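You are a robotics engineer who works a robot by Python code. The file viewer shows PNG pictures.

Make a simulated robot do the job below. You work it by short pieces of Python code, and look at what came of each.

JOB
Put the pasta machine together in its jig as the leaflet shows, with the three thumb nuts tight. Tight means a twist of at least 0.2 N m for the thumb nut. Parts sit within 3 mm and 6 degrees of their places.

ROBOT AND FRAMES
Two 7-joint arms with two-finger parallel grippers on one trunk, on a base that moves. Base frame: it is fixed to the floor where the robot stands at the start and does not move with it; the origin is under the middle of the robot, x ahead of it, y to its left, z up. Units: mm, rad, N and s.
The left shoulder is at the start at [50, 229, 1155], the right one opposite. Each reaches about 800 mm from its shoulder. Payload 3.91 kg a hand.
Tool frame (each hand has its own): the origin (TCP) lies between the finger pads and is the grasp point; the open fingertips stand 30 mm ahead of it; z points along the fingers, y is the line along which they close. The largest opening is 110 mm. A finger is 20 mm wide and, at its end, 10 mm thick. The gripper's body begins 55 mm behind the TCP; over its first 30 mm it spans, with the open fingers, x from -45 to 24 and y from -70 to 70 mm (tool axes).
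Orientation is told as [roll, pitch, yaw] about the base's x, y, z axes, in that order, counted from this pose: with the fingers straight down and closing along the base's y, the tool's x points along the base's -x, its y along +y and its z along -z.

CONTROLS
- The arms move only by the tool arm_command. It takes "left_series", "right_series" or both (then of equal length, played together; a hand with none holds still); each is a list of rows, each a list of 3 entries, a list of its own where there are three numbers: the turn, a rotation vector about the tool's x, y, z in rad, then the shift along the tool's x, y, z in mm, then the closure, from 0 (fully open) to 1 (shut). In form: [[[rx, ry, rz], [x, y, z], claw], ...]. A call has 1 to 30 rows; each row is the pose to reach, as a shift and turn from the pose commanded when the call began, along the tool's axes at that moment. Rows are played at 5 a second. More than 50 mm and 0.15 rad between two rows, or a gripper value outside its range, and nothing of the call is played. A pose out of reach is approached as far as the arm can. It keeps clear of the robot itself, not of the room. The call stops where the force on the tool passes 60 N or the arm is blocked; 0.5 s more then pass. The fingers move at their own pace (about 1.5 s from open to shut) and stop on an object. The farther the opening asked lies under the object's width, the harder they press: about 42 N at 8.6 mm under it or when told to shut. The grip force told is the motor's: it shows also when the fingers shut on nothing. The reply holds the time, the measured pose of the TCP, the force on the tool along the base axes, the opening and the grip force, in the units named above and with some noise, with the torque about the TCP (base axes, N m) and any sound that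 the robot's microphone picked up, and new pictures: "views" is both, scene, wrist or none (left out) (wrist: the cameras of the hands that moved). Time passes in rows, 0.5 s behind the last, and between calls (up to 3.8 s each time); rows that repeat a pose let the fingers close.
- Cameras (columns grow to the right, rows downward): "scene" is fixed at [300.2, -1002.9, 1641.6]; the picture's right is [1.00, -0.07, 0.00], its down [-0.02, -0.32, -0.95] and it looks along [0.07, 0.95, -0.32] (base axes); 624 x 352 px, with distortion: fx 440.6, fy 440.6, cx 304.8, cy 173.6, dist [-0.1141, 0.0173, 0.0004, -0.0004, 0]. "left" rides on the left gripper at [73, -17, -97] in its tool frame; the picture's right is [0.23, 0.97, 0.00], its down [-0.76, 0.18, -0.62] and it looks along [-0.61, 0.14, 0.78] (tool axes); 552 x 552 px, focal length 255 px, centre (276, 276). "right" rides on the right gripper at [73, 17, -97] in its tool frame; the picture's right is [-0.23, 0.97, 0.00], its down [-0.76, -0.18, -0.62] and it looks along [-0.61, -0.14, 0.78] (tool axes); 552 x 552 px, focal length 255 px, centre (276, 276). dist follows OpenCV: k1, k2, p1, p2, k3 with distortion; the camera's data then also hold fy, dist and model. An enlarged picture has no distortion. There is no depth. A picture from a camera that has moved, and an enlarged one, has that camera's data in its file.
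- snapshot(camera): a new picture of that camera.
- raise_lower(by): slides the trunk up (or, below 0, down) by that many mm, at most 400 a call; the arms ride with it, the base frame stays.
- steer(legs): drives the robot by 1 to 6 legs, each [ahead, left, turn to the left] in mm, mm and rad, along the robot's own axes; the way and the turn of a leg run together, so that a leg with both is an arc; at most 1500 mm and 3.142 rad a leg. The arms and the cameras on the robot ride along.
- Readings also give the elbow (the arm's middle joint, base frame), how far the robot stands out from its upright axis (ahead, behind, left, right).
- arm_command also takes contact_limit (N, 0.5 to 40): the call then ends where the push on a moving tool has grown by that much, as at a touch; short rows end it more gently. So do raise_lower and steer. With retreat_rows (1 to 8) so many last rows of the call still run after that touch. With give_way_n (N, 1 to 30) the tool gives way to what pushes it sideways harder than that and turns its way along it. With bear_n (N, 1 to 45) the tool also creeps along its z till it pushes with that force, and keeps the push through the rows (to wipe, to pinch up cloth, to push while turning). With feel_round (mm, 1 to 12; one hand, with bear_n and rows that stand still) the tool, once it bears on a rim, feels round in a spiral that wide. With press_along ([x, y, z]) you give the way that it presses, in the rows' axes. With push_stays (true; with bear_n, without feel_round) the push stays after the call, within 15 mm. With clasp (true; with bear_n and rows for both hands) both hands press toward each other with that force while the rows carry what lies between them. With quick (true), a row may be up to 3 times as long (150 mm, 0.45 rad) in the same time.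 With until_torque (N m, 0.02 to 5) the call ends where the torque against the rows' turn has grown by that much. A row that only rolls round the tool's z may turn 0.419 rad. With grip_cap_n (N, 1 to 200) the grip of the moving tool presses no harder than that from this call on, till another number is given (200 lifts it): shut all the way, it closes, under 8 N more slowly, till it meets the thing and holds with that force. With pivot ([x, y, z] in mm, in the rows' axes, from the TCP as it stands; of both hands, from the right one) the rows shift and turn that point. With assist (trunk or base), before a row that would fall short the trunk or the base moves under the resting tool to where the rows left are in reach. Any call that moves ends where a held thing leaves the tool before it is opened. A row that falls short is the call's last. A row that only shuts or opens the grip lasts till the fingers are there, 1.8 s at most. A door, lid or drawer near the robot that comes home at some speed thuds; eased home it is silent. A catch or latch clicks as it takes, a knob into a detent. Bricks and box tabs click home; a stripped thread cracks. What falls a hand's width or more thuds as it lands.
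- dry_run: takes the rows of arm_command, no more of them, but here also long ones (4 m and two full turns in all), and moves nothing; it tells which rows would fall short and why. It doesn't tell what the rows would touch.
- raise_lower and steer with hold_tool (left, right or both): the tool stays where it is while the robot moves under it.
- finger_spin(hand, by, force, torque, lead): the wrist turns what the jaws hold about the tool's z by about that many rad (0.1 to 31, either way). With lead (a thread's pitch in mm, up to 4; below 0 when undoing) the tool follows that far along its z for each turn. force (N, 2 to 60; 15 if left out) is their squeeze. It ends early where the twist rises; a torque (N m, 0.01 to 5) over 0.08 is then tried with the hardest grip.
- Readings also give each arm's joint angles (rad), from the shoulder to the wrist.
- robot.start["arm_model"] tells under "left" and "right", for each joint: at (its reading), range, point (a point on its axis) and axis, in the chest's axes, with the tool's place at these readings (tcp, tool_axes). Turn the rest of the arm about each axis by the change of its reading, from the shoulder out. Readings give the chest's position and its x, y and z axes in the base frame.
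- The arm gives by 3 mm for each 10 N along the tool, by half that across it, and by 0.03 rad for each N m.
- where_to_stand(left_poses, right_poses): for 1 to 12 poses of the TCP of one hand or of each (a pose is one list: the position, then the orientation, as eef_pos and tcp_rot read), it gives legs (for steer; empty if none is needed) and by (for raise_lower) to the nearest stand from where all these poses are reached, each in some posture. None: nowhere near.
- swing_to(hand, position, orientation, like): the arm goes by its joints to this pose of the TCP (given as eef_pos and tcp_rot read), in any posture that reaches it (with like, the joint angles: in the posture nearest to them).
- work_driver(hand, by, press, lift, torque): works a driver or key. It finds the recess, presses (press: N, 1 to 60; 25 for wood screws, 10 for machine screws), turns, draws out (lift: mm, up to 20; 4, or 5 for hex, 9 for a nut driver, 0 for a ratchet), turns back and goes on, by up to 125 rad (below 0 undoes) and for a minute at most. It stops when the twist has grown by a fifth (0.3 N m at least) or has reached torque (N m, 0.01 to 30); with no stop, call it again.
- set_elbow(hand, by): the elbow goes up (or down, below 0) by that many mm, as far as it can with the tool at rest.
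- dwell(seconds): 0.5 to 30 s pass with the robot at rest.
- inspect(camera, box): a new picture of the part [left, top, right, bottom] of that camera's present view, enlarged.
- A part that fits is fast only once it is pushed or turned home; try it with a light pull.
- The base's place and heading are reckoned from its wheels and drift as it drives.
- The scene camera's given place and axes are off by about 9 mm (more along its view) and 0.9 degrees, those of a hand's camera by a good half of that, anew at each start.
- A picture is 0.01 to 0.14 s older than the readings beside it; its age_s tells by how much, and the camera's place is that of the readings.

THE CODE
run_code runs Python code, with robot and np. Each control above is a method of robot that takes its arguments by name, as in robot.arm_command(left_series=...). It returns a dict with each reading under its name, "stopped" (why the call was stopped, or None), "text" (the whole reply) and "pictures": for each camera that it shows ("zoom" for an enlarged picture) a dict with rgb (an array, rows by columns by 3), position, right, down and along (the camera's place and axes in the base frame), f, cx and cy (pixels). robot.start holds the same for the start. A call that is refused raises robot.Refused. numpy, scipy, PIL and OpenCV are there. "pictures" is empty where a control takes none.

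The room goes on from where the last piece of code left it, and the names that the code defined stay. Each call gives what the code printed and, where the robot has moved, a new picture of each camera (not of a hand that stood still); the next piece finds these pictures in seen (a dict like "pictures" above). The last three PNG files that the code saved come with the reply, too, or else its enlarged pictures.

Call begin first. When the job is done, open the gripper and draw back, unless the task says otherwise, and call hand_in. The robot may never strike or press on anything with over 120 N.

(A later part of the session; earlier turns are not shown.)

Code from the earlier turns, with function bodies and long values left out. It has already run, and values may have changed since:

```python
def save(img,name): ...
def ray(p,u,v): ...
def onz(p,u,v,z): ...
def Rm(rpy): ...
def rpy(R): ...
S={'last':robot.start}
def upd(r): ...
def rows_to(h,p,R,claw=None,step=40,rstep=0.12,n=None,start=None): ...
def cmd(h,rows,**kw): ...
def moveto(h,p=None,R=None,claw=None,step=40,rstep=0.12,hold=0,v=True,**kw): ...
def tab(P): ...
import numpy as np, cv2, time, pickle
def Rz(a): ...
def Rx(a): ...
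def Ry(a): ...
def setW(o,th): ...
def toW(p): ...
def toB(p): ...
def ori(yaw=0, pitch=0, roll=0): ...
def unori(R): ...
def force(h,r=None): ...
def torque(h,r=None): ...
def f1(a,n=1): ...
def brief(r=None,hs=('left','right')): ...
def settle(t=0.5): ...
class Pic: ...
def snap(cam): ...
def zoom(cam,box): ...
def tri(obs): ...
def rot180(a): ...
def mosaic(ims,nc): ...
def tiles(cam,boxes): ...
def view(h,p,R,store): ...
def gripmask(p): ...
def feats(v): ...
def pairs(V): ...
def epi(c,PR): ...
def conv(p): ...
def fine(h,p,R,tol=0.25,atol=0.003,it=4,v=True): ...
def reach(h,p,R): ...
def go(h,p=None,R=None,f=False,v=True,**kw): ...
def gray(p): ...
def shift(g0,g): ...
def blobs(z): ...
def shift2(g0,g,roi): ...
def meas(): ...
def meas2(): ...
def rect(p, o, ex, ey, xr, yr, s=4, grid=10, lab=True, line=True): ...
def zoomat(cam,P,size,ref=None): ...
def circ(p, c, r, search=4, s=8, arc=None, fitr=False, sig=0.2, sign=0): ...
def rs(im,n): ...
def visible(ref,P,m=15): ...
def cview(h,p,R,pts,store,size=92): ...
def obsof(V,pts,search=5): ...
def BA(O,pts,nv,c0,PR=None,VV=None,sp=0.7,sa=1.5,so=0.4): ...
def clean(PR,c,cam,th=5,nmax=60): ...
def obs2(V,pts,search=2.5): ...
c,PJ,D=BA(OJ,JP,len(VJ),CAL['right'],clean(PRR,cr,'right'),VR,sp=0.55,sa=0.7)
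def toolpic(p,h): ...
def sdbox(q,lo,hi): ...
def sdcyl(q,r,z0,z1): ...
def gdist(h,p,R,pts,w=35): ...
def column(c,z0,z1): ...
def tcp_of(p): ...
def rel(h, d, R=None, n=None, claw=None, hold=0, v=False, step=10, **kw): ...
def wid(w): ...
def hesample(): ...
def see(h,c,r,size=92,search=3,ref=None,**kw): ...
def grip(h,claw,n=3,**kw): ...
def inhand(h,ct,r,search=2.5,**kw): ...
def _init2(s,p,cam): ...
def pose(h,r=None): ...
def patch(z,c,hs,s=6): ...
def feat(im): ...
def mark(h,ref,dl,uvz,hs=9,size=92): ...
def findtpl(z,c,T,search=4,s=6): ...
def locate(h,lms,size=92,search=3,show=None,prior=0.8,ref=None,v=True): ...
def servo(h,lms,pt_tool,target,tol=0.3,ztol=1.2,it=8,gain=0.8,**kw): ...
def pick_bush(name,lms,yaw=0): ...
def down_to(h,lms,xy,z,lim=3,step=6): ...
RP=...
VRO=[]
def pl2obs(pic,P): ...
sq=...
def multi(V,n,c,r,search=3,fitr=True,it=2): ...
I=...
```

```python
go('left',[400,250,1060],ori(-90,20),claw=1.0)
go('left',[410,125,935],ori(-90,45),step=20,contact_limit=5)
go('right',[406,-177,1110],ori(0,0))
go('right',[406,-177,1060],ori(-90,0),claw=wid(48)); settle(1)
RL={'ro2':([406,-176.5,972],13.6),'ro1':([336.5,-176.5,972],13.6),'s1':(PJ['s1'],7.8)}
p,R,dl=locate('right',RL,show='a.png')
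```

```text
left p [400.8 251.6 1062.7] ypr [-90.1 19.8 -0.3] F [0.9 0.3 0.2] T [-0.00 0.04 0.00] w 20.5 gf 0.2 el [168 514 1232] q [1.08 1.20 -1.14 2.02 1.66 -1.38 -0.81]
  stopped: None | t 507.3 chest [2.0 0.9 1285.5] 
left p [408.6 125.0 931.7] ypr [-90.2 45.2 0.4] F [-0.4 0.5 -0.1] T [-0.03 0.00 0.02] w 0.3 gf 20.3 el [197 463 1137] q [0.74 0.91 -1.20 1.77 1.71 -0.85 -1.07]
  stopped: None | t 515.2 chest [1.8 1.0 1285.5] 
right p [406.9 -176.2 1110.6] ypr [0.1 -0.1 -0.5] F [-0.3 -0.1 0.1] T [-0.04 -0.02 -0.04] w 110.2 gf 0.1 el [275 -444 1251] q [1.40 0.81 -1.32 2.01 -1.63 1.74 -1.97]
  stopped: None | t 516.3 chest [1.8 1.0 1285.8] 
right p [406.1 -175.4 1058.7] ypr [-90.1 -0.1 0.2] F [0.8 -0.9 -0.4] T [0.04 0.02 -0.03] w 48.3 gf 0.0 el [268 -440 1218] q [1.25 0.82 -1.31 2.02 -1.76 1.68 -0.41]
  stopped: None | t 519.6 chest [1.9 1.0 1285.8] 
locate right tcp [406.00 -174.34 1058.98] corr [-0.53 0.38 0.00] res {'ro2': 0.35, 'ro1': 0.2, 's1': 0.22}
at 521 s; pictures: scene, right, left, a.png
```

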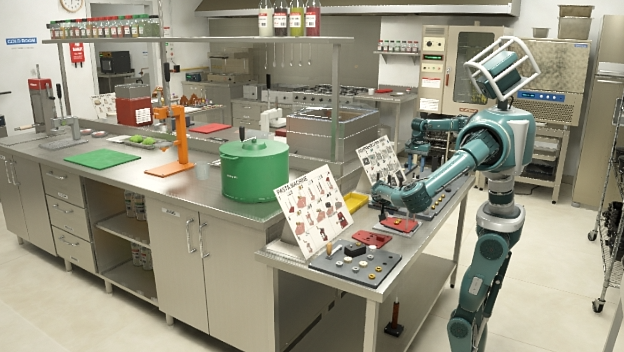

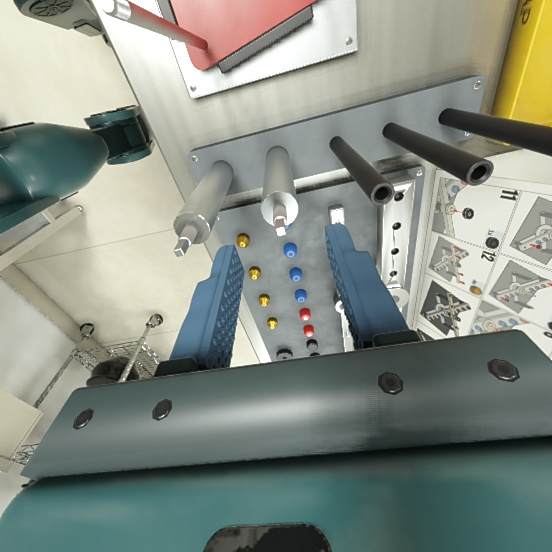

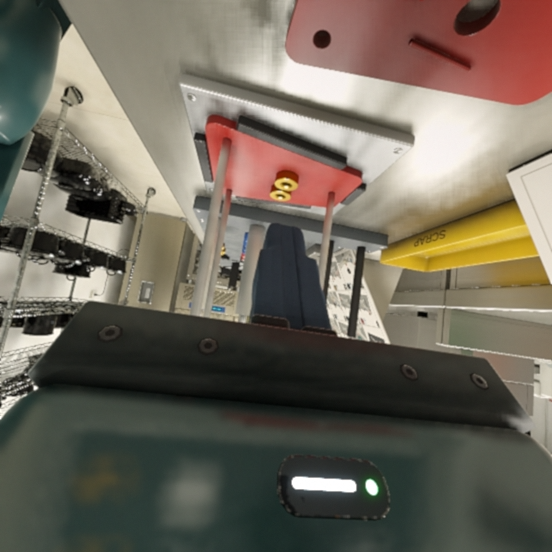

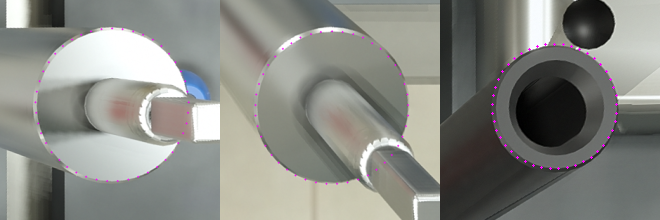

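```python
grip('left',0.0)
down_to('right',RL,[406,-176.5],1010)
down_to('right',RL,[406,-176.5],972)
RL2={'ro2':([406,-176.5,972],13.6,dict(arc=(-20,200))),'ro1':RL['ro1'],'s1':RL['s1']}
p,R,dl=locate('right',RL2,show='a.png')
ref=S['ref']
MS=mark('right',ref,dl,[(*ref.proj(np.array(q)-dl),q[2]) for q in ([418+78,-12-78,810],[418-78,-12-78,810])],hs=12)
```

```text
left p [408.9 124.8 932.1] ypr [-90.2 45.2 0.4] F [0.0 -0.0 -0.0] T [-0.03 -0.01 0.01] w 109.2 gf 0.1 el [199 462 1142] q [0.76 0.91 -1.23 1.77 1.72 -0.84 -1.07]
  stopped: None | t 522.9 chest [1.9 1.0 1285.8] 
locate right tcp [405.99 -174.31 1058.93] corr [-0.54 0.42 -0.05] res {'ro2': 0.34, 'ro1': 0.2, 's1': 0.23}
locate right tcp [406.77 -176.74 1011.10] corr [0.12 1.04 0.36] res {'ro2': 0.39, 'ro1': 0.2, 's1': 0.27}
locate right tcp [405.35 -176.94 971.48] corr [1.37 1.28 1.59] res {'ro2': 0.29, 'ro1': 0.43, 's1': 0.23}
at 528 s; pictures: scene, right, left, a.png, marks.png
```

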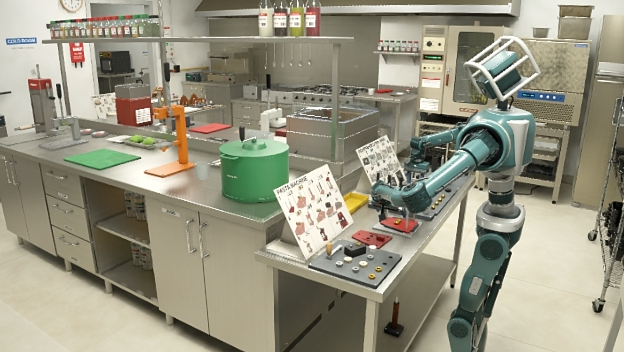

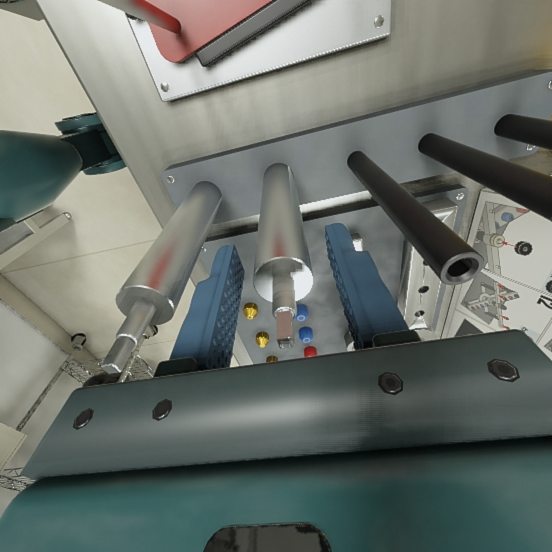

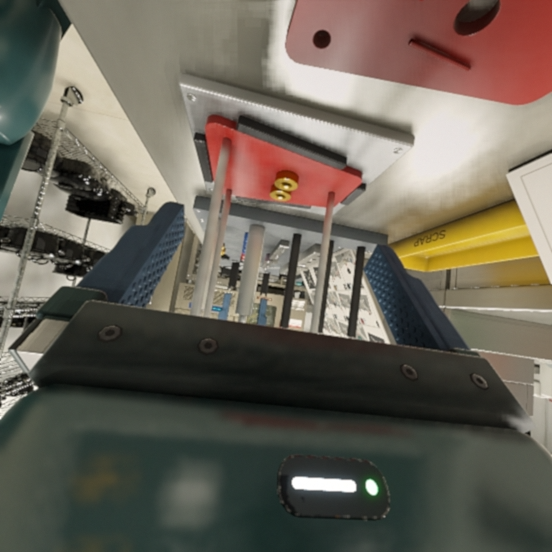

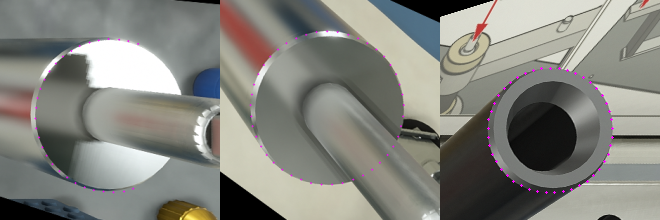

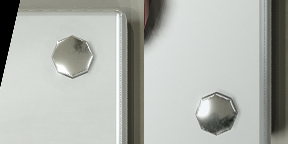

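```python
grip('right',1.0,grip_cap_n=200); settle(.5); brief(None,['right'])
p,R,dl=locate('right',RL2)
ref=S['ref']
m=see('right',np.array([406,-176.5,972])-dl,13.6,arc=(10,170),ref=ref); print('top rim rel',f1(m['d'],2)); topd=m['d']
ims=[]
for zz in (818,822,826):
    m=see('right',np.array([406,-176.5,zz])-dl,14,arc=(10,170),ref=ref); print('bottom rim',zz,f1(m['d'],2),round(m['score'],2)); ims.append(m['ov'])
save(np.hstack(ims),'a.png')
r=rel('right',[0,0,24],step=2,contact_limit=12,v=True)
r=rel('right',[0,0,16],step=4,v=True); settle(1); brief(None,['right'])
save(rot180(zoomat('left',[400,-176,850],92).rgb),'b.png')
```

```text
right p [405.1 -179.4 970.2] ypr [-89.9 -0.1 0.1] F [0.0 0.3 -0.0] T [0.00 0.00 0.00] w 27.4 gf 42.1 el [256 -440 1182] q [1.09 0.81 -1.40 1.94 -1.94 1.51 -0.46]
  stopped: None | t 529.5 chest [1.9 1.0 1285.8] 
right p [405.1 -179.4 970.2] ypr [-89.9 -0.1 0.1] F [0.2 -0.2 0.2] T [-0.02 -0.01 0.02] w 27.4 gf 41.8 el [256 -440 1182] q [1.10 0.81 -1.40 1.94 -1.94 1.51 -0.46]
  stopped: None | t 530.0 chest [1.9 1.0 1285.8] 
locate right tcp [405.51 -177.00 971.52] corr [1.42 1.24 1.53] res {'ro2': 0.29, 'ro1': 0.44, 's1': 0.17}
top rim rel [0.65 0.38 0.48]
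bottom rim 818 [0.65 -0.18 -153.52] 0.89
bottom rim 822 [0.85 0.74 -149.52] 0.95
bottom rim 826 [1.01 1.66 -145.52] 0.94
right p [405.0 -177.7 995.8] ypr [-89.9 -0.1 0.1] F [-0.0 0.6 -3.1] T [-0.02 -0.03 0.00] w 27.4 gf 42.1 el [258 -442 1193] q [1.13 0.82 -1.38 1.98 -1.89 1.57 -0.45]
  stopped: None | t 533.0 chest [2.1 0.9 1285.8] 
right p [405.5 -178.4 1012.4] ypr [-89.9 -0.1 0.1] F [0.1 1.4 -3.0] T [0.02 0.03 -0.02] w 27.4 gf 41.8 el [257 -442 1200] q [1.16 0.82 -1.36 1.99 -1.86 1.59 -0.44]
  stopped: None | t 534.3 chest [2.1 0.9 1285.8] 
right p [405.3 -178.5 1011.9] ypr [-89.8 -0.1 0.2] F [-0.1 0.3 -3.1] T [-0.02 -0.02 0.01] w 27.4 gf 41.9 el [260 -442 1198] q [1.16 0.82 -1.36 1.99 -1.86 1.59 -0.44]
  stopped: None | t 535.3 chest [2.1 0.9 1285.8]
at 535 s; pictures: scene, right, a.png, b.png
```

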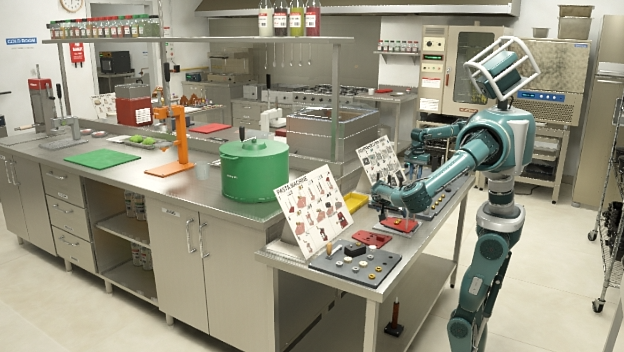

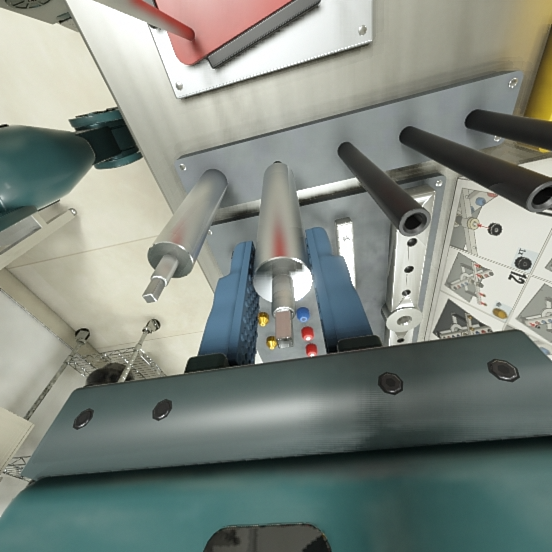

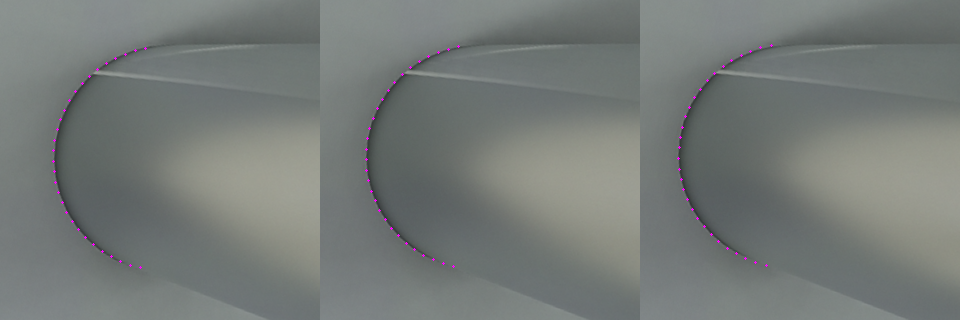

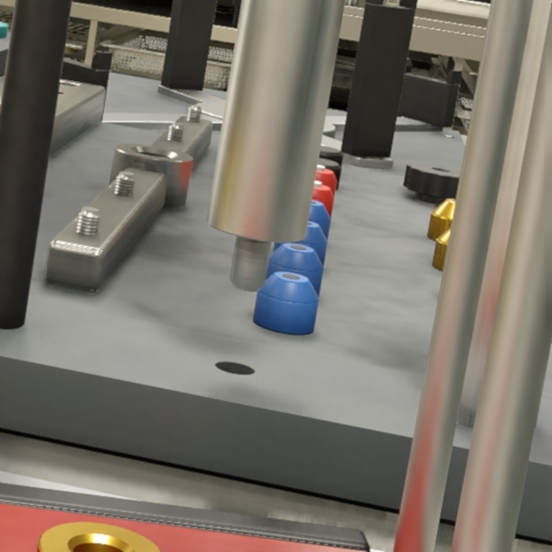

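```python
Rr=pose('right')[1]
ROT=Rr.T@np.array([0.8,0.5,-150.5])   # centre of the lower rim in the tool
go('right',[418,-130,1015],ori(-90,0),step=15)
go('right',[418,-50,1015],ori(-90,0),step=8,contact_limit=4); settle(1)
BB={'bL':(PJ['jL']+[0,0,10],11.8),'bR':(PJ['jR']+[0,0,10],11.8)}
p,R,dl=locate('right',BB,search=4,show='a.png')
ref=S['ref']
ims=[]
for n in BB:
    m=see('right',BB[n][0]-dl,6.5,ref=ref,fitr=True); print(n,f1(m['c']+dl,2),m['r']); ims.append(rs(m['ov'],300))
m=see('right',p-dl+R@ROT,14,arc=(10,170),ref=ref); print('rim in tool',f1(R.T@m['d'],2),f1(ROT,2)); ims.append(rs(m['ov'],300))
save(np.hstack(ims),'b.png')
```

```text
right p [419.1 -129.4 1014.2] ypr [-90.4 -0.1 0.1] F [-0.4 1.9 -3.2] T [-0.01 -0.03 -0.03] w 27.4 gf 42.2 el [294 -404 1192] q [1.19 0.65 -1.36 1.90 -1.87 1.63 -0.36]
  stopped: None | t 536.6 chest [2.1 0.8 1285.8] 
right p [416.2 -50.9 1015.8] ypr [-89.9 -0.1 0.1] F [1.0 0.4 -3.2] T [0.00 0.00 0.01] w 27.4 gf 42.6 el [324 -335 1184] q [1.20 0.42 -1.39 1.79 -1.90 1.66 -0.25]
  stopped: None | t 540.1 chest [2.1 1.1 1285.8] 
locate right tcp [415.85 -49.87 1016.11] corr [-0.04 2.32 0.93] res {'bL': 0.62, 'bR': 0.56}
bL [419.15 3.01 828.54] 6.45
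bR [418.39 -26.21 828.62] 6.45
rim in tool [-0.29 0.35 150.50] [0.35 0.35 150.50]
at 541 s; pictures: scene, right, a.png, b.png
```

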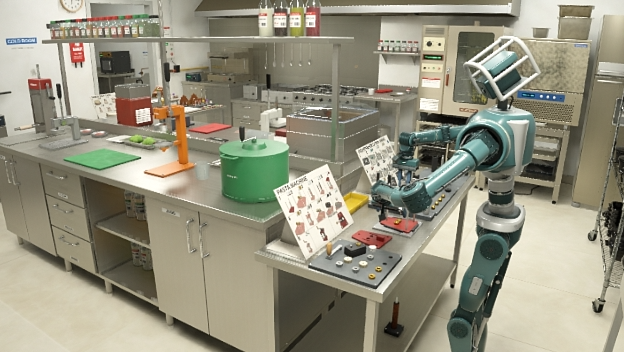

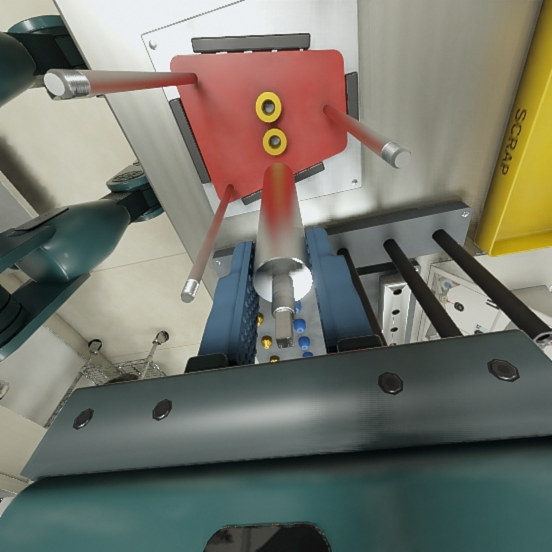

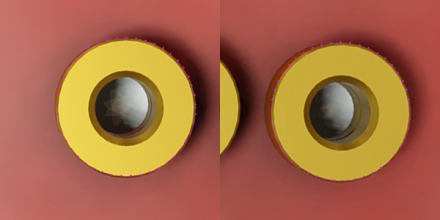

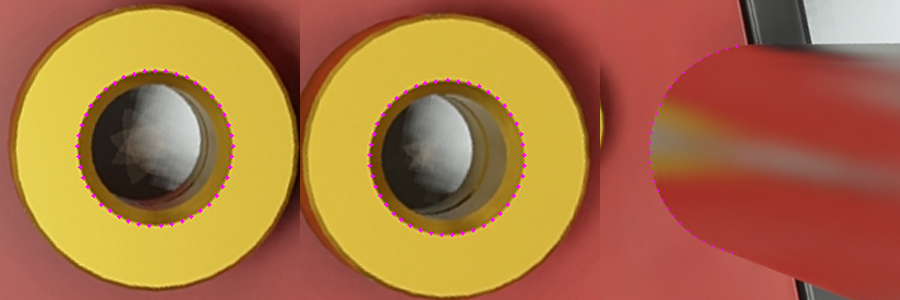

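```python
bL=np.array([419.15,3.01,828.5]); bR=np.array([418.39,-26.21,828.5])
p,R,dl=locate('right',{'bL':(bL,6.45),'bR':(bR,6.45)})
MK=mark('right',S['ref'],dl,[(174,60,818.5),(338,54,818.5),(354,182,810)],hs=12); MK['bL']=(bL,6.45)
TIP=np.array([0,0.35,166.5])
p,R,e=servo('right',MK,TIP,bR+[0,0,12],tol=1,ztol=2)
p,R,e=servo('right',MK,TIP,bR+[0,0,4],tol=0.5,ztol=1.5)
save(rot180(zoomat('left',bR+[0,0,8],60).rgb),'a.png')
```

```text
locate right tcp [415.79 -50.05 1015.04] corr [-0.10 2.14 -0.13] res {'bL': 0.09, 'bR': 0.02}
  err [1.79 23.42 -8.02] corr [-0.11 2.15 -0.15]
  err [-0.33 -0.39 -1.13] corr [0.51 2.20 -0.76]
  err [-0.33 -0.39 -9.13] corr [0.51 2.20 -0.76]
  err [1.11 -0.55 1.13] corr [-0.75 2.25 0.05]
  err [-0.70 -0.03 -0.79] corr [0.33 1.49 -0.13]
  err [-1.10 -0.04 -0.45] corr [0.36 1.54 -0.18]
  err [-0.43 0.62 -0.36] corr [-0.04 0.84 -0.48]
  err [0.91 -0.51 -0.88] corr [0.59 2.40 -0.40]
  err [0.10 0.58 -0.61] corr [0.24 1.66 0.19]
  err [0.18 -0.54 -0.39] corr [0.06 1.33 -1.05]
  err [0.05 -0.43 0.78] corr [0.28 0.21 -0.20]
at 555 s; pictures: scene, right, marks.png, a.png
```

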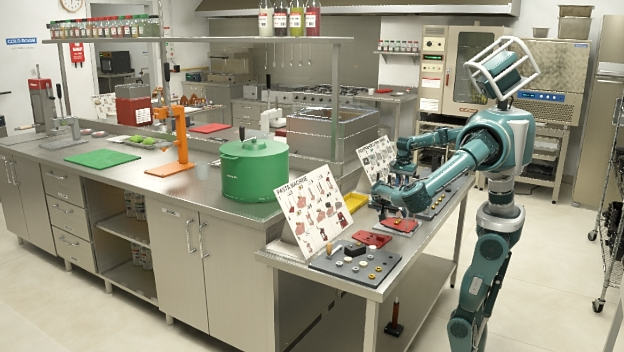

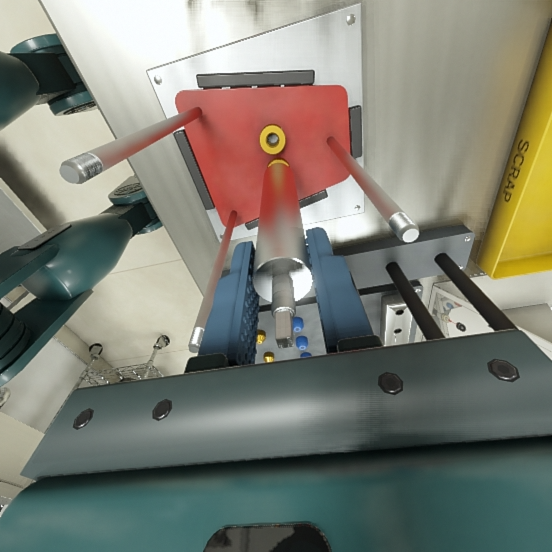

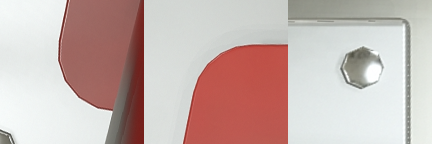

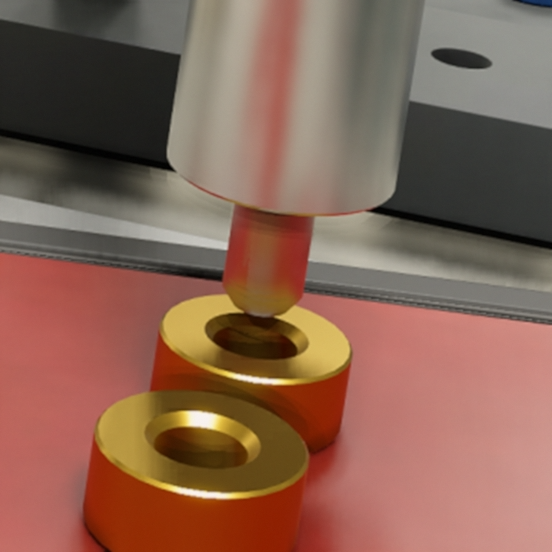

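```python
r=rel('right',[0,0,-23],step=1,contact_limit=7,v=True); settle(0.5); brief(None,['right'])
p,R,dl=locate('right',MK); print('tip',f1(p+R@TIP-bR,2))
save(rot180(zoomat('left',bR+[0,0,8],60).rgb),'a.png')
```

```text
right p [417.2 -28.4 977.8] ypr [-89.9 -0.1 -0.1] F [0.7 0.1 -2.7] T [-0.03 -0.01 0.00] w 27.4 gf 41.9 el [328 -317 1168] q [1.16 0.34 -1.45 1.70 -1.96 1.60 -0.25]
  stopped: None | t 560.1 chest [2.1 0.9 1285.8] 
right p [417.2 -28.4 977.8] ypr [-89.9 -0.1 -0.1] F [-0.1 -0.2 -3.2] T [0.00 0.00 -0.01] w 27.4 gf 42.4 el [328 -317 1168] q [1.16 0.34 -1.45 1.70 -1.96 1.60 -0.25]
  stopped: None | t 560.6 chest [2.1 0.9 1285.8] 
locate right tcp [417.73 -26.45 977.40] corr [1.54 0.95 0.25] res {'t0': 0.14, 't1': 0.08, 't2': 0.19, 'bL': 0.11}
tip [-0.32 0.11 -17.60]
at 561 s; pictures: scene, right, a.png
```

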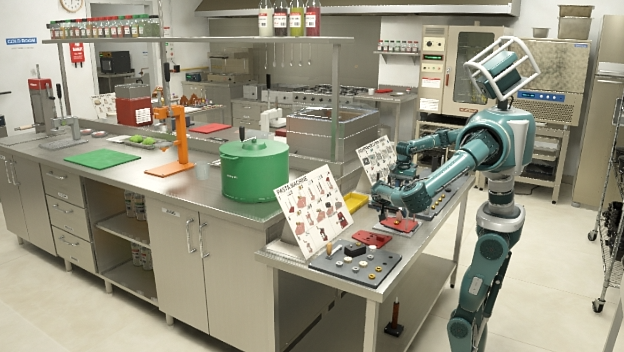

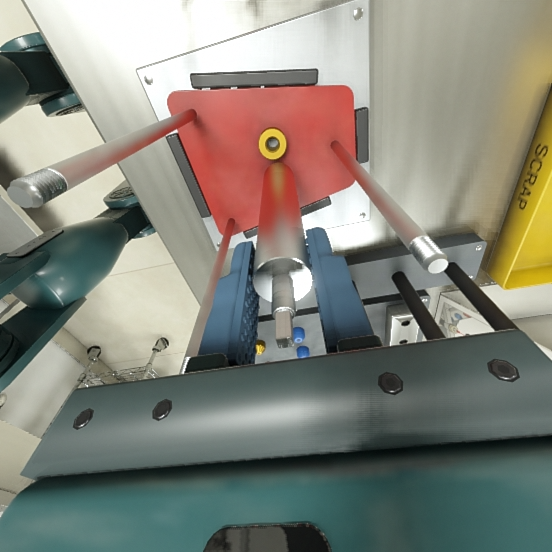

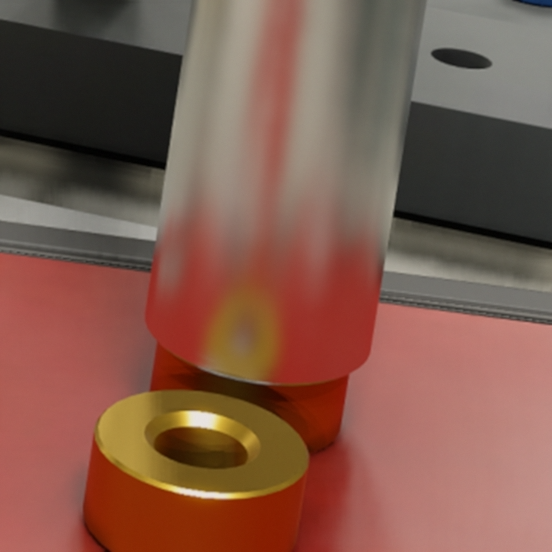

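```python
r=cmd('right',[[[0,0,0],[0,0,0],1.0]]*8,bear_n=7); brief(r,['right'])
p,R,dl=locate('right',MK); print('tip',f1(p+R@TIP-bR,2))
grip('right',wid(40),n=4); settle(1)
save(rot180(zoomat('left',bR+[0,0,8],60).rgb),'a.png')
r=rel('right',[0,0,85],step=5,contact_limit=5,v=True); settle(1)
p,R,dl=locate('right',MK)
m=see('right',bR+[0,0,150]-dl,13.6,search=6); print('top',f1(m['c']+dl-bR,2)); save(m['ov'],'b.png')
```

```text
right p [417.5 -28.3 977.3] ypr [-89.9 0.1 -0.1] F [-0.5 -1.0 3.5] T [-0.03 0.08 -0.01] w 27.4 gf 41.7 el [323 -314 1168] q [1.16 0.34 -1.45 1.69 -1.96 1.60 -0.25]
  stopped: None | t 562.3 chest [1.6 0.9 1285.8] 
locate right tcp [417.71 -26.36 976.86] corr [-0.61 2.10 0.69] res {'t0': 0.12, 't1': 0.04, 't2': 0.07, 'bL': 0.15}
tip [-0.03 0.08 -18.13]
right p [418.6 -27.9 979.9] ypr [-89.9 -0.1 0.1] F [0.0 0.0 -0.3] T [-0.03 0.01 0.00] w 40.2 gf 0.1 el [326 -313 1167] q [1.16 0.34 -1.44 1.70 -1.96 1.60 -0.25]
  stopped: None | t 564.6 chest [1.9 1.0 1285.8] 
right p [416.8 -26.3 1057.5] ypr [-89.9 -0.1 -0.1] F [0.0 0.8 0.9] T [0.02 0.01 0.02] w 40.2 gf 0.1 el [341 -312 1204] q [1.28 0.34 -1.35 1.76 -1.82 1.74 -0.20]
  stopped: None | t 570.2 chest [1.9 1.0 1285.8] 
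locate right tcp [417.71 -24.82 1058.44] corr [0.64 2.68 -0.51] res {'t0': 0.04, 't1': 0.08, 't2': 0.09, 'bL': 0.14}
top [0.04 0.92 150.00]
at 571 s; pictures: scene, right, a.png, b.png
```

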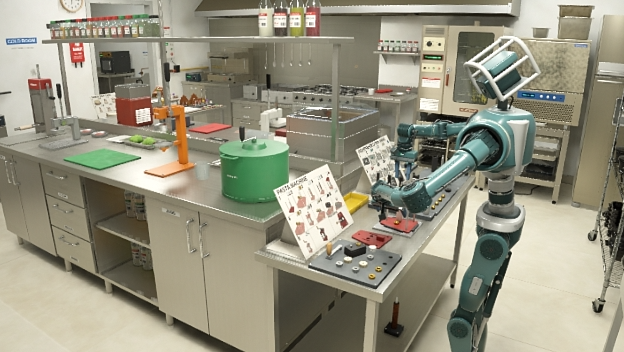

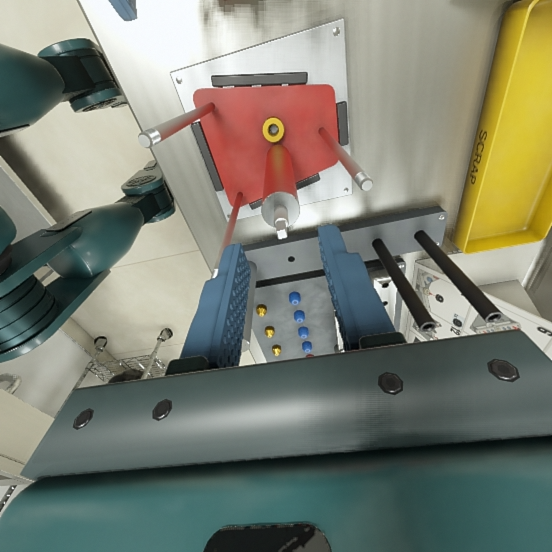

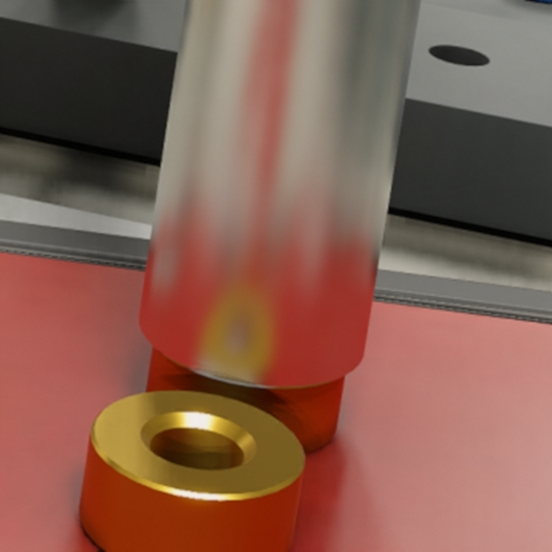

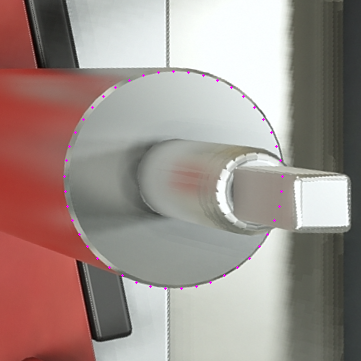

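```python
go('right',[336.5,-178,1065],ori(-90,0),claw=wid(48),step=20); settle(.5)
RL={'ro1':([336.5,-176.5,972],13.6),'s1':(PJ['s1'],7.8)}
down_to('right',RL,[336.5,-176.5],1010)
down_to('right',RL,[336.5,-176.5],972)
RL2={'ro1':([336.5,-176.5,972],13.6,dict(arc=(-20,200)))}
p,R,e=servo('right',RL2,np.array([0,0,0.]),[336.5,-176.5,972],tol=0.8,ztol=2,it=4)
grip('right',1.0); settle(.5); brief(None,['right'])
p,R,dl=locate('right',RL2); ref=S['ref']
m=see('right',np.array([336.5,-176.5,972])-dl,13.6,arc=(10,170),ref=ref); print('top rim rel',f1(m['d'],2))
m=see('right',np.array([336.5,-176.5,822])-dl,14,arc=(10,170),ref=ref); print('bottom rim',f1(m['d'],2)); ROT=R.T@m['d']; print(f1(ROT,2))
r=rel('right',[0,0,24],step=2,contact_limit=12,v=True)
if not r['stopped']: go('right',[336.5,-176.5,1210],ori(-90,0),step=15)
```

```text
right p [339.2 -178.7 1065.3] ypr [-89.9 -0.1 0.1] F [0.1 -0.1 0.0] T [-0.02 0.01 0.02] w 47.6 gf 0.1 el [245 -463 1213] q [1.20 0.91 -1.27 2.27 -1.75 1.71 -0.26]
  stopped: None | t 573.5 chest [1.9 1.0 1285.8] 
locate right tcp [339.40 -176.66 1066.42] corr [1.71 1.79 0.95] res {'ro1': 0.05, 's1': 0.13}
locate right tcp [335.72 -177.70 1008.99] corr [0.74 1.10 -0.71] res {'ro1': 0.05}
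  err [1.11 -0.42 -1.65] corr [0.53 1.01 -0.90]
  err [-0.37 0.85 1.76] corr [0.53 0.51 -0.51]
  err [-0.45 1.15 0.98] corr [-0.70 1.30 -0.96]
  err [0.65 0.28 -0.07] corr [-0.31 1.02 -0.79]
right p [335.3 -178.6 972.5] ypr [-89.9 -0.1 -0.1] F [0.1 0.1 -0.1] T [0.02 -0.01 0.00] w 27.5 gf 42.2 el [229 -457 1178] q [1.01 0.90 -1.40 2.20 -2.01 1.55 -0.30]
  stopped: None | t 585.2 chest [1.9 1.0 1285.8] 
right p [335.3 -178.6 972.5] ypr [-89.9 -0.1 -0.1] F [-0.1 0.2 0.1] T [0.02 -0.04 -0.01] w 27.5 gf 41.7 el [229 -457 1178] q [1.01 0.90 -1.40 2.20 -2.01 1.55 -0.30]
  stopped: None | t 585.7 chest [1.9 1.0 1285.8] 
locate right tcp [335.60 -176.70 972.04] corr [-0.58 1.08 -0.80] res {'ro1': 0.05}
top rim rel [0.86 -0.04 -0.04]
bottom rim [0.82 -0.28 -150.04]
[-0.54 0.55 150.04]
right p [335.7 -177.3 996.6] ypr [-89.9 -0.1 -0.1] F [0.8 -0.1 -2.8] T [0.05 0.04 0.02] w 27.5 gf 42.7 el [230 -460 1186] q [1.05 0.91 -1.37 2.23 -1.95 1.59 -0.29]
  stopped: None | t 588.7 chest [2.0 0.9 1285.8] 
right p [336.4 -176.6 1210.1] ypr [-89.9 -0.1 -0.1] F [0.2 -0.5 -3.2] T [-0.04 -0.02 0.01] w 27.5 gf 41.8 el [261 -457 1321] q [1.72 0.88 -1.31 2.20 -1.26 1.82 -0.21]
  stopped: None | t 592.1 chest [2.1 0.8 1286.4]
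at 592 s; pictures: scene, right, 1344_zoom.png, 1345_zoom.png, 1346_zoom.png
```

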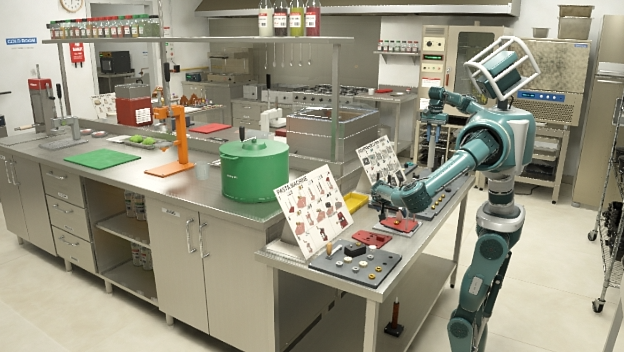

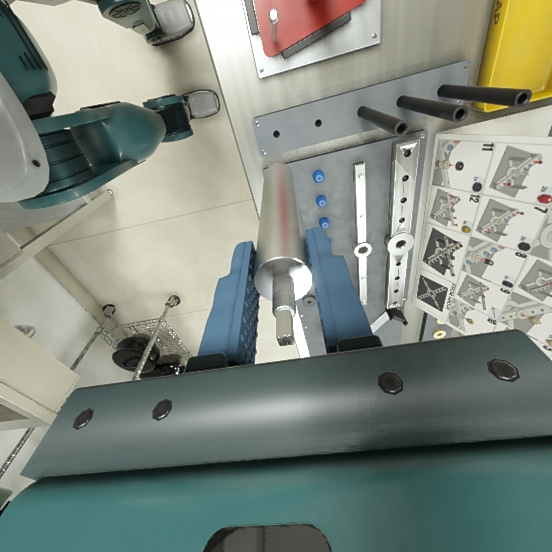

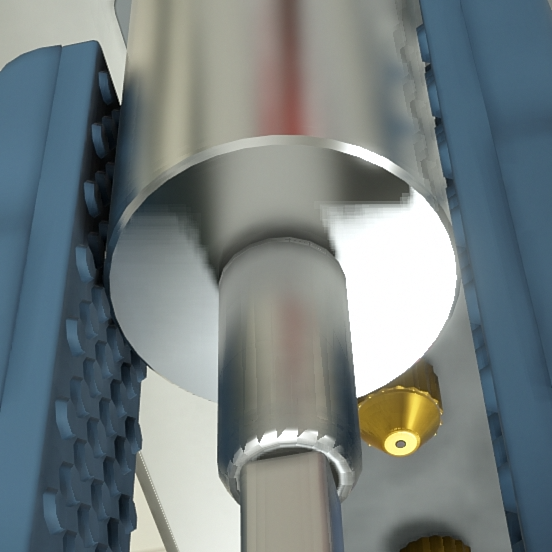

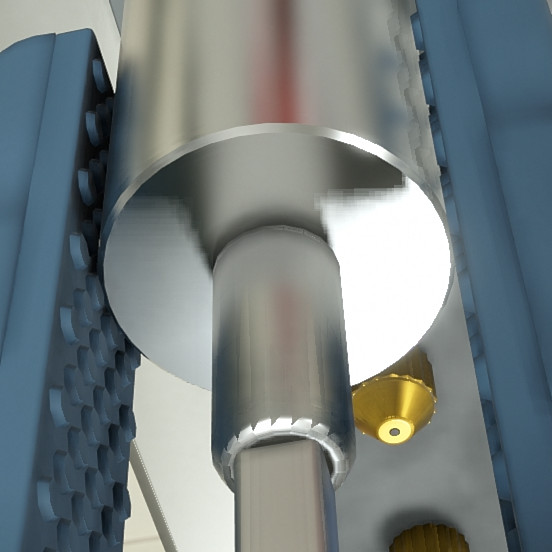

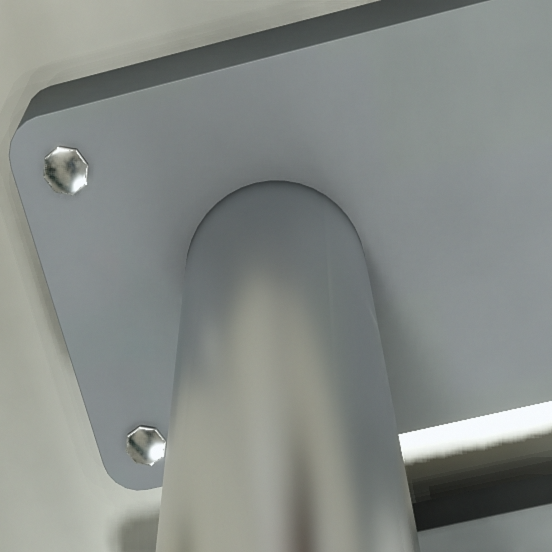

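```python
go('right',[419,14,1210],ori(-90,0),step=20); settle(.5)
MT={k:MK[k] for k in ('t0','t1','t2')}
down_to('right',MT,[419,14],1150,step=8)
down_to('right',MT,[419,14],1060,step=8)
p,R,dl=locate('right',MT)
down_to('right',MT,[419,12],1008,step=6)
p,R,dl=locate('right',MT); ref=S['ref']
m=see('right',p-dl+R@ROT,14,arc=(10,170),ref=ref); print('rim in tool',f1(R.T@m['d'],2),f1(ROT,2)); 
save(rot180(zoomat('left',bL+[0,0,8],60).rgb),'a.png'); save(m['ov'],'b.png')
```

```text
right p [420.6 16.6 1207.9] ypr [-89.9 0.1 -0.1] F [1.0 0.8 -3.6] T [-0.01 0.02 0.03] w 27.5 gf 42.5 el [356 -272 1340] q [1.75 0.20 -1.42 1.58 -1.40 1.76 -0.16]
  stopped: None | t 594.8 chest [1.4 1.8 1283.4] 
  weak t0 0.54
locate right tcp [420.44 16.48 1206.78] corr [-0.27 1.44 -2.02] res {'t1': 0.22, 't2': 0.29}
  weak t0 0.55
  weak t2 0.54
locate right tcp [416.30 12.65 1153.05] corr [-0.57 2.35 -0.41] res {'t1': 0.09}
  weak t0 0.53
  weak t2 0.36
locate right tcp [420.23 13.16 1059.55] corr [1.13 1.13 -0.04] res {'t1': 0.06}
  weak t0 0.53
  weak t2 0.36
locate right tcp [420.23 13.16 1059.55] corr [1.13 1.13 -0.04] res {'t1': 0.06}
  weak t0 0.5
  weak t2 0.33
locate right tcp [420.45 13.05 1009.33] corr [1.10 0.52 0.08] res {'t1': 0.04}
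rim in tool [-0.58 0.59 150.04] [-0.54 0.55 150.04]
at 606 s; pictures: scene, right, a.png, b.png
```

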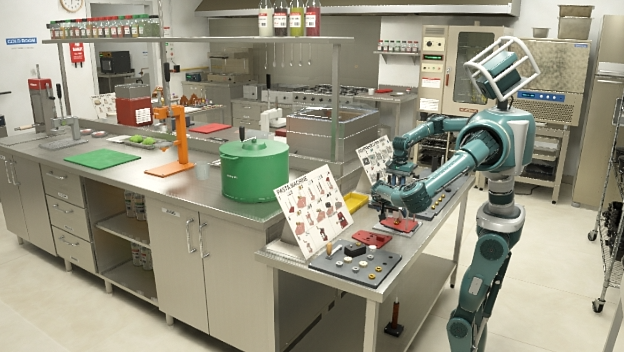

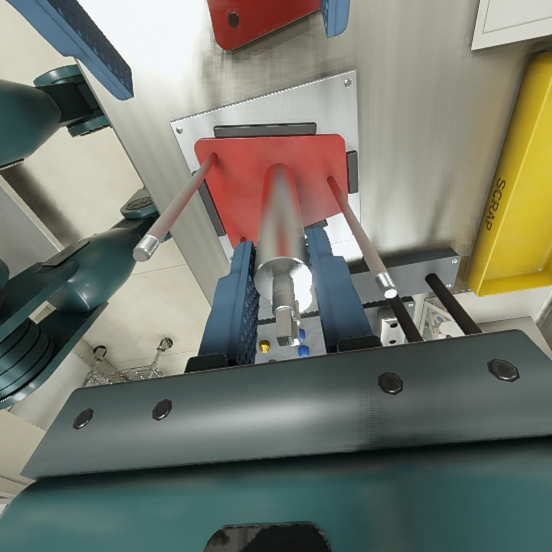

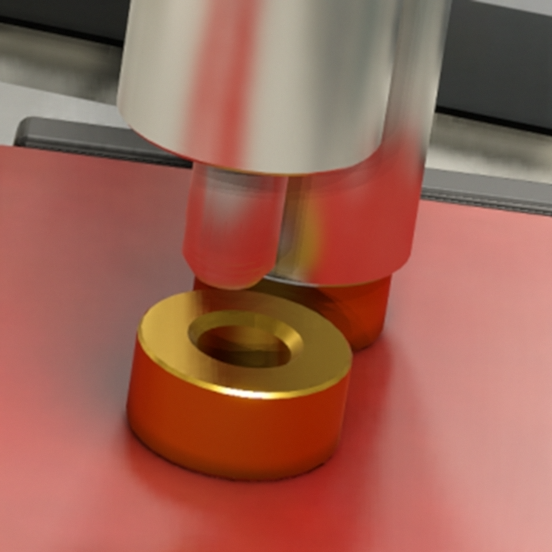

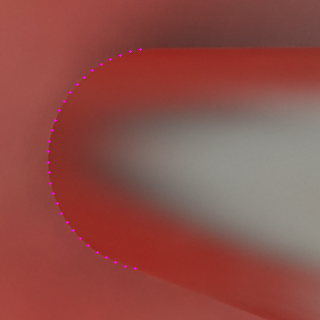

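```python
p,R,dl=locate('right',{'t1':MK['t1']})
MK2=mark('right',S['ref'],dl,[(198,143,818.5),(341,138,818.5),(348,83,810),(179,129,810)],hs=12)
TIP=ROT+[0,0,18]
p,R,e=servo('right',MK2,TIP,bL+[0,3,4],tol=1,ztol=1.5)
p,R,e=servo('right',MK2,TIP,bL+[0,0.5,3],tol=0.6,ztol=1.5)
save(rot180(zoomat('left',bL+[0,0,8],60).rgb),'a.png')
if np.hypot(*e[:2])<1:
    r=rel('right',[0,0,-22],step=1,contact_limit=7,v=True); settle(0.5)
    p,R,dl=locate('right',MK2); print('tip',f1(p+R@TIP-bL,2))
    save(rot180(zoomat('left',bL+[0,0,8],60).rgb),'b.png')
```

```text
locate right tcp [420.45 13.05 1009.33] corr [1.10 0.53 0.08] res {'t1': 0.04}
  err [-1.63 -6.66 -8.80] corr [1.09 0.51 0.09]
  err [-0.59 0.14 -0.31] corr [-1.03 1.52 1.21]
  err [-0.59 -2.36 -1.31] corr [-1.03 1.52 1.21]
  err [0.45 0.82 0.59] corr [-0.05 -0.14 1.52]
  err [0.35 0.79 -0.32] corr [-0.60 0.03 1.46]
  err [-0.35 -0.48 -0.10] corr [-0.70 0.46 1.50]
right p [418.8 3.2 977.8] ypr [-89.9 0.1 -0.1] F [-0.1 0.3 0.0] T [-0.04 0.03 -0.01] w 27.5 gf 42.3 el [353 -286 1223] q [1.38 0.24 -1.70 1.62 -1.77 1.41 -0.17]
  stopped: None | t 617.0 chest [1.1 1.6 1283.5] 
locate right tcp [418.47 3.32 980.07] corr [0.51 0.53 1.44] res {'t0': 0.06, 't1': 0.13, 't2': 0.05, 't3': 0.09}
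tip [-0.00 0.15 -16.48]
at 618 s; pictures: scene, right, marks.png, a.png, b.png
```

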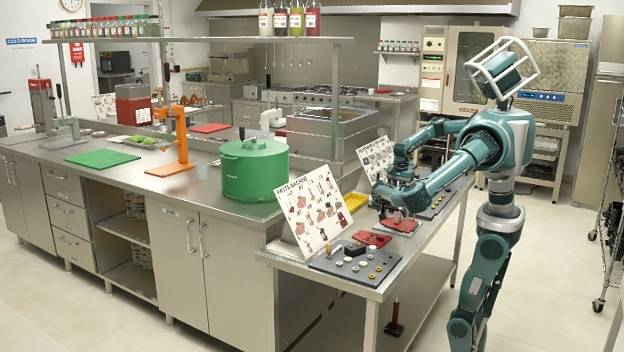

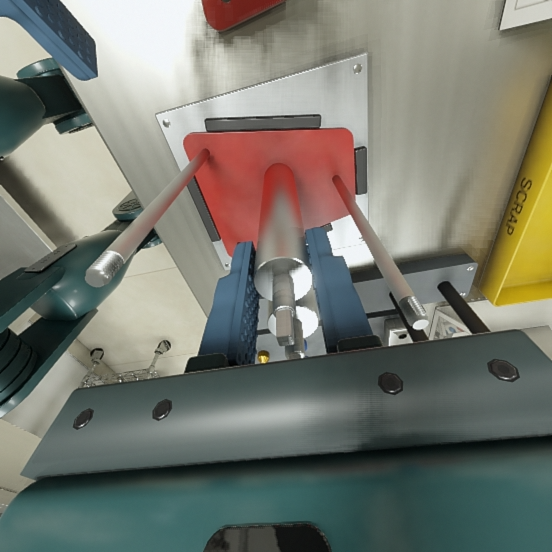

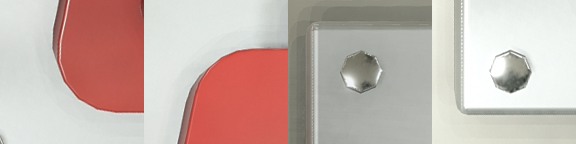

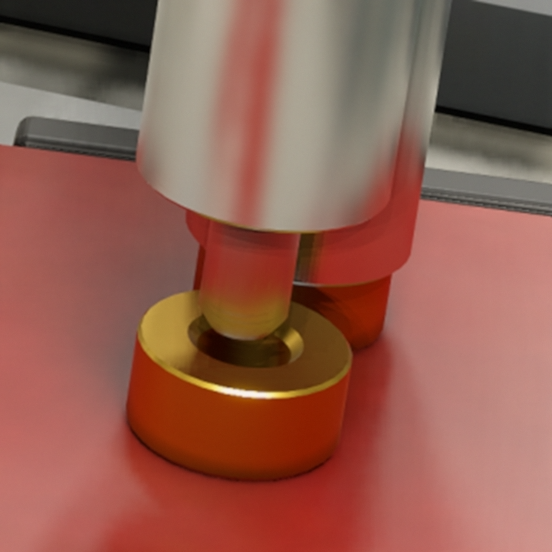

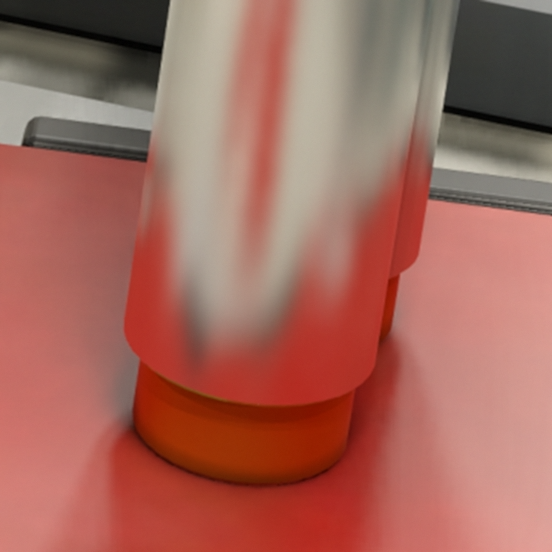

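```python
r=cmd('right',[[[0,0,0],[0,0,0],1.0]]*8,bear_n=7); brief(r,['right'])
p,R,dl=locate('right',MK2); print('tip',f1(p+R@TIP-bL,2))
grip('right',wid(40),n=4); settle(1)
r=rel('right',[0,0,85],step=5,contact_limit=5,v=True); settle(1)
save(zoomat('right',[419,-11,990],120).rgb,'a.png')
go('right',[450,-100,1080],ori(-45,0),step=25)
go('right',PJ['s1']+[0,0,60],ori(0,0),claw=wid(36),step=25); settle(1)
SL={n:(PJ[n],7.8) for n in ('s1','s2')}
p,R,dl=locate('right',SL,show='b.png')
```

```text
right p [418.6 3.2 977.8] ypr [-89.9 0.1 -0.1] F [-0.6 -0.4 3.3] T [-0.04 -0.00 0.00] w 27.5 gf 42.1 el [353 -286 1223] q [1.38 0.24 -1.70 1.62 -1.77 1.41 -0.17]
  stopped: None | t 619.3 chest [1.1 1.7 1283.4] 
locate right tcp [418.37 3.34 980.08] corr [0.50 0.55 1.47] res {'t0': 0.05, 't1': 0.13, 't2': 0.04, 't3': 0.09}
tip [0.02 0.17 -16.46]
right p [418.5 2.7 981.7] ypr [-89.9 -0.1 0.1] F [0.1 -0.1 -0.2] T [-0.02 -0.04 -0.01] w 40.7 gf 0.1 el [352 -285 1223] q [1.38 0.25 -1.70 1.63 -1.77 1.41 -0.17]
  stopped: None | t 621.6 chest [1.1 1.7 1283.4] 
right p [418.4 2.1 1061.6] ypr [-89.9 -0.1 -0.1] F [0.6 -0.1 -0.2] T [0.02 0.01 0.00] w 40.7 gf 0.0 el [355 -291 1263] q [1.50 0.26 -1.60 1.69 -1.64 1.54 -0.15]
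  stopped: None | t 627.1 chest [1.2 1.7 1283.4] 
right p [449.8 -97.9 1080.9] ypr [-45.1 0.2 0.2] F [-0.3 0.5 0.5] T [0.01 -0.02 -0.02] w 40.7 gf 0.0 el [327 -372 1276] q [1.54 0.55 -1.58 1.76 -1.60 1.55 -1.14]
  stopped: None | t 630.0 chest [1.1 1.6 1283.4] 
right p [474.5 -177.4 1043.1] ypr [0.1 -0.2 -0.1] F [-0.0 -0.1 0.8] T [-0.02 -0.01 0.01] w 35.6 gf 0.0 el [296 -416 1262] q [1.49 0.72 -1.62 1.71 -1.65 1.48 -2.15]
  stopped: None | t 631.7 chest [1.2 1.5 1283.4] 
locate right tcp [474.49 -177.54 1043.45] corr [-1.14 0.64 -0.94] res {'s1': 0.07, 's2': 0.06}
at 633 s; pictures: scene, right, a.png, b.png
```

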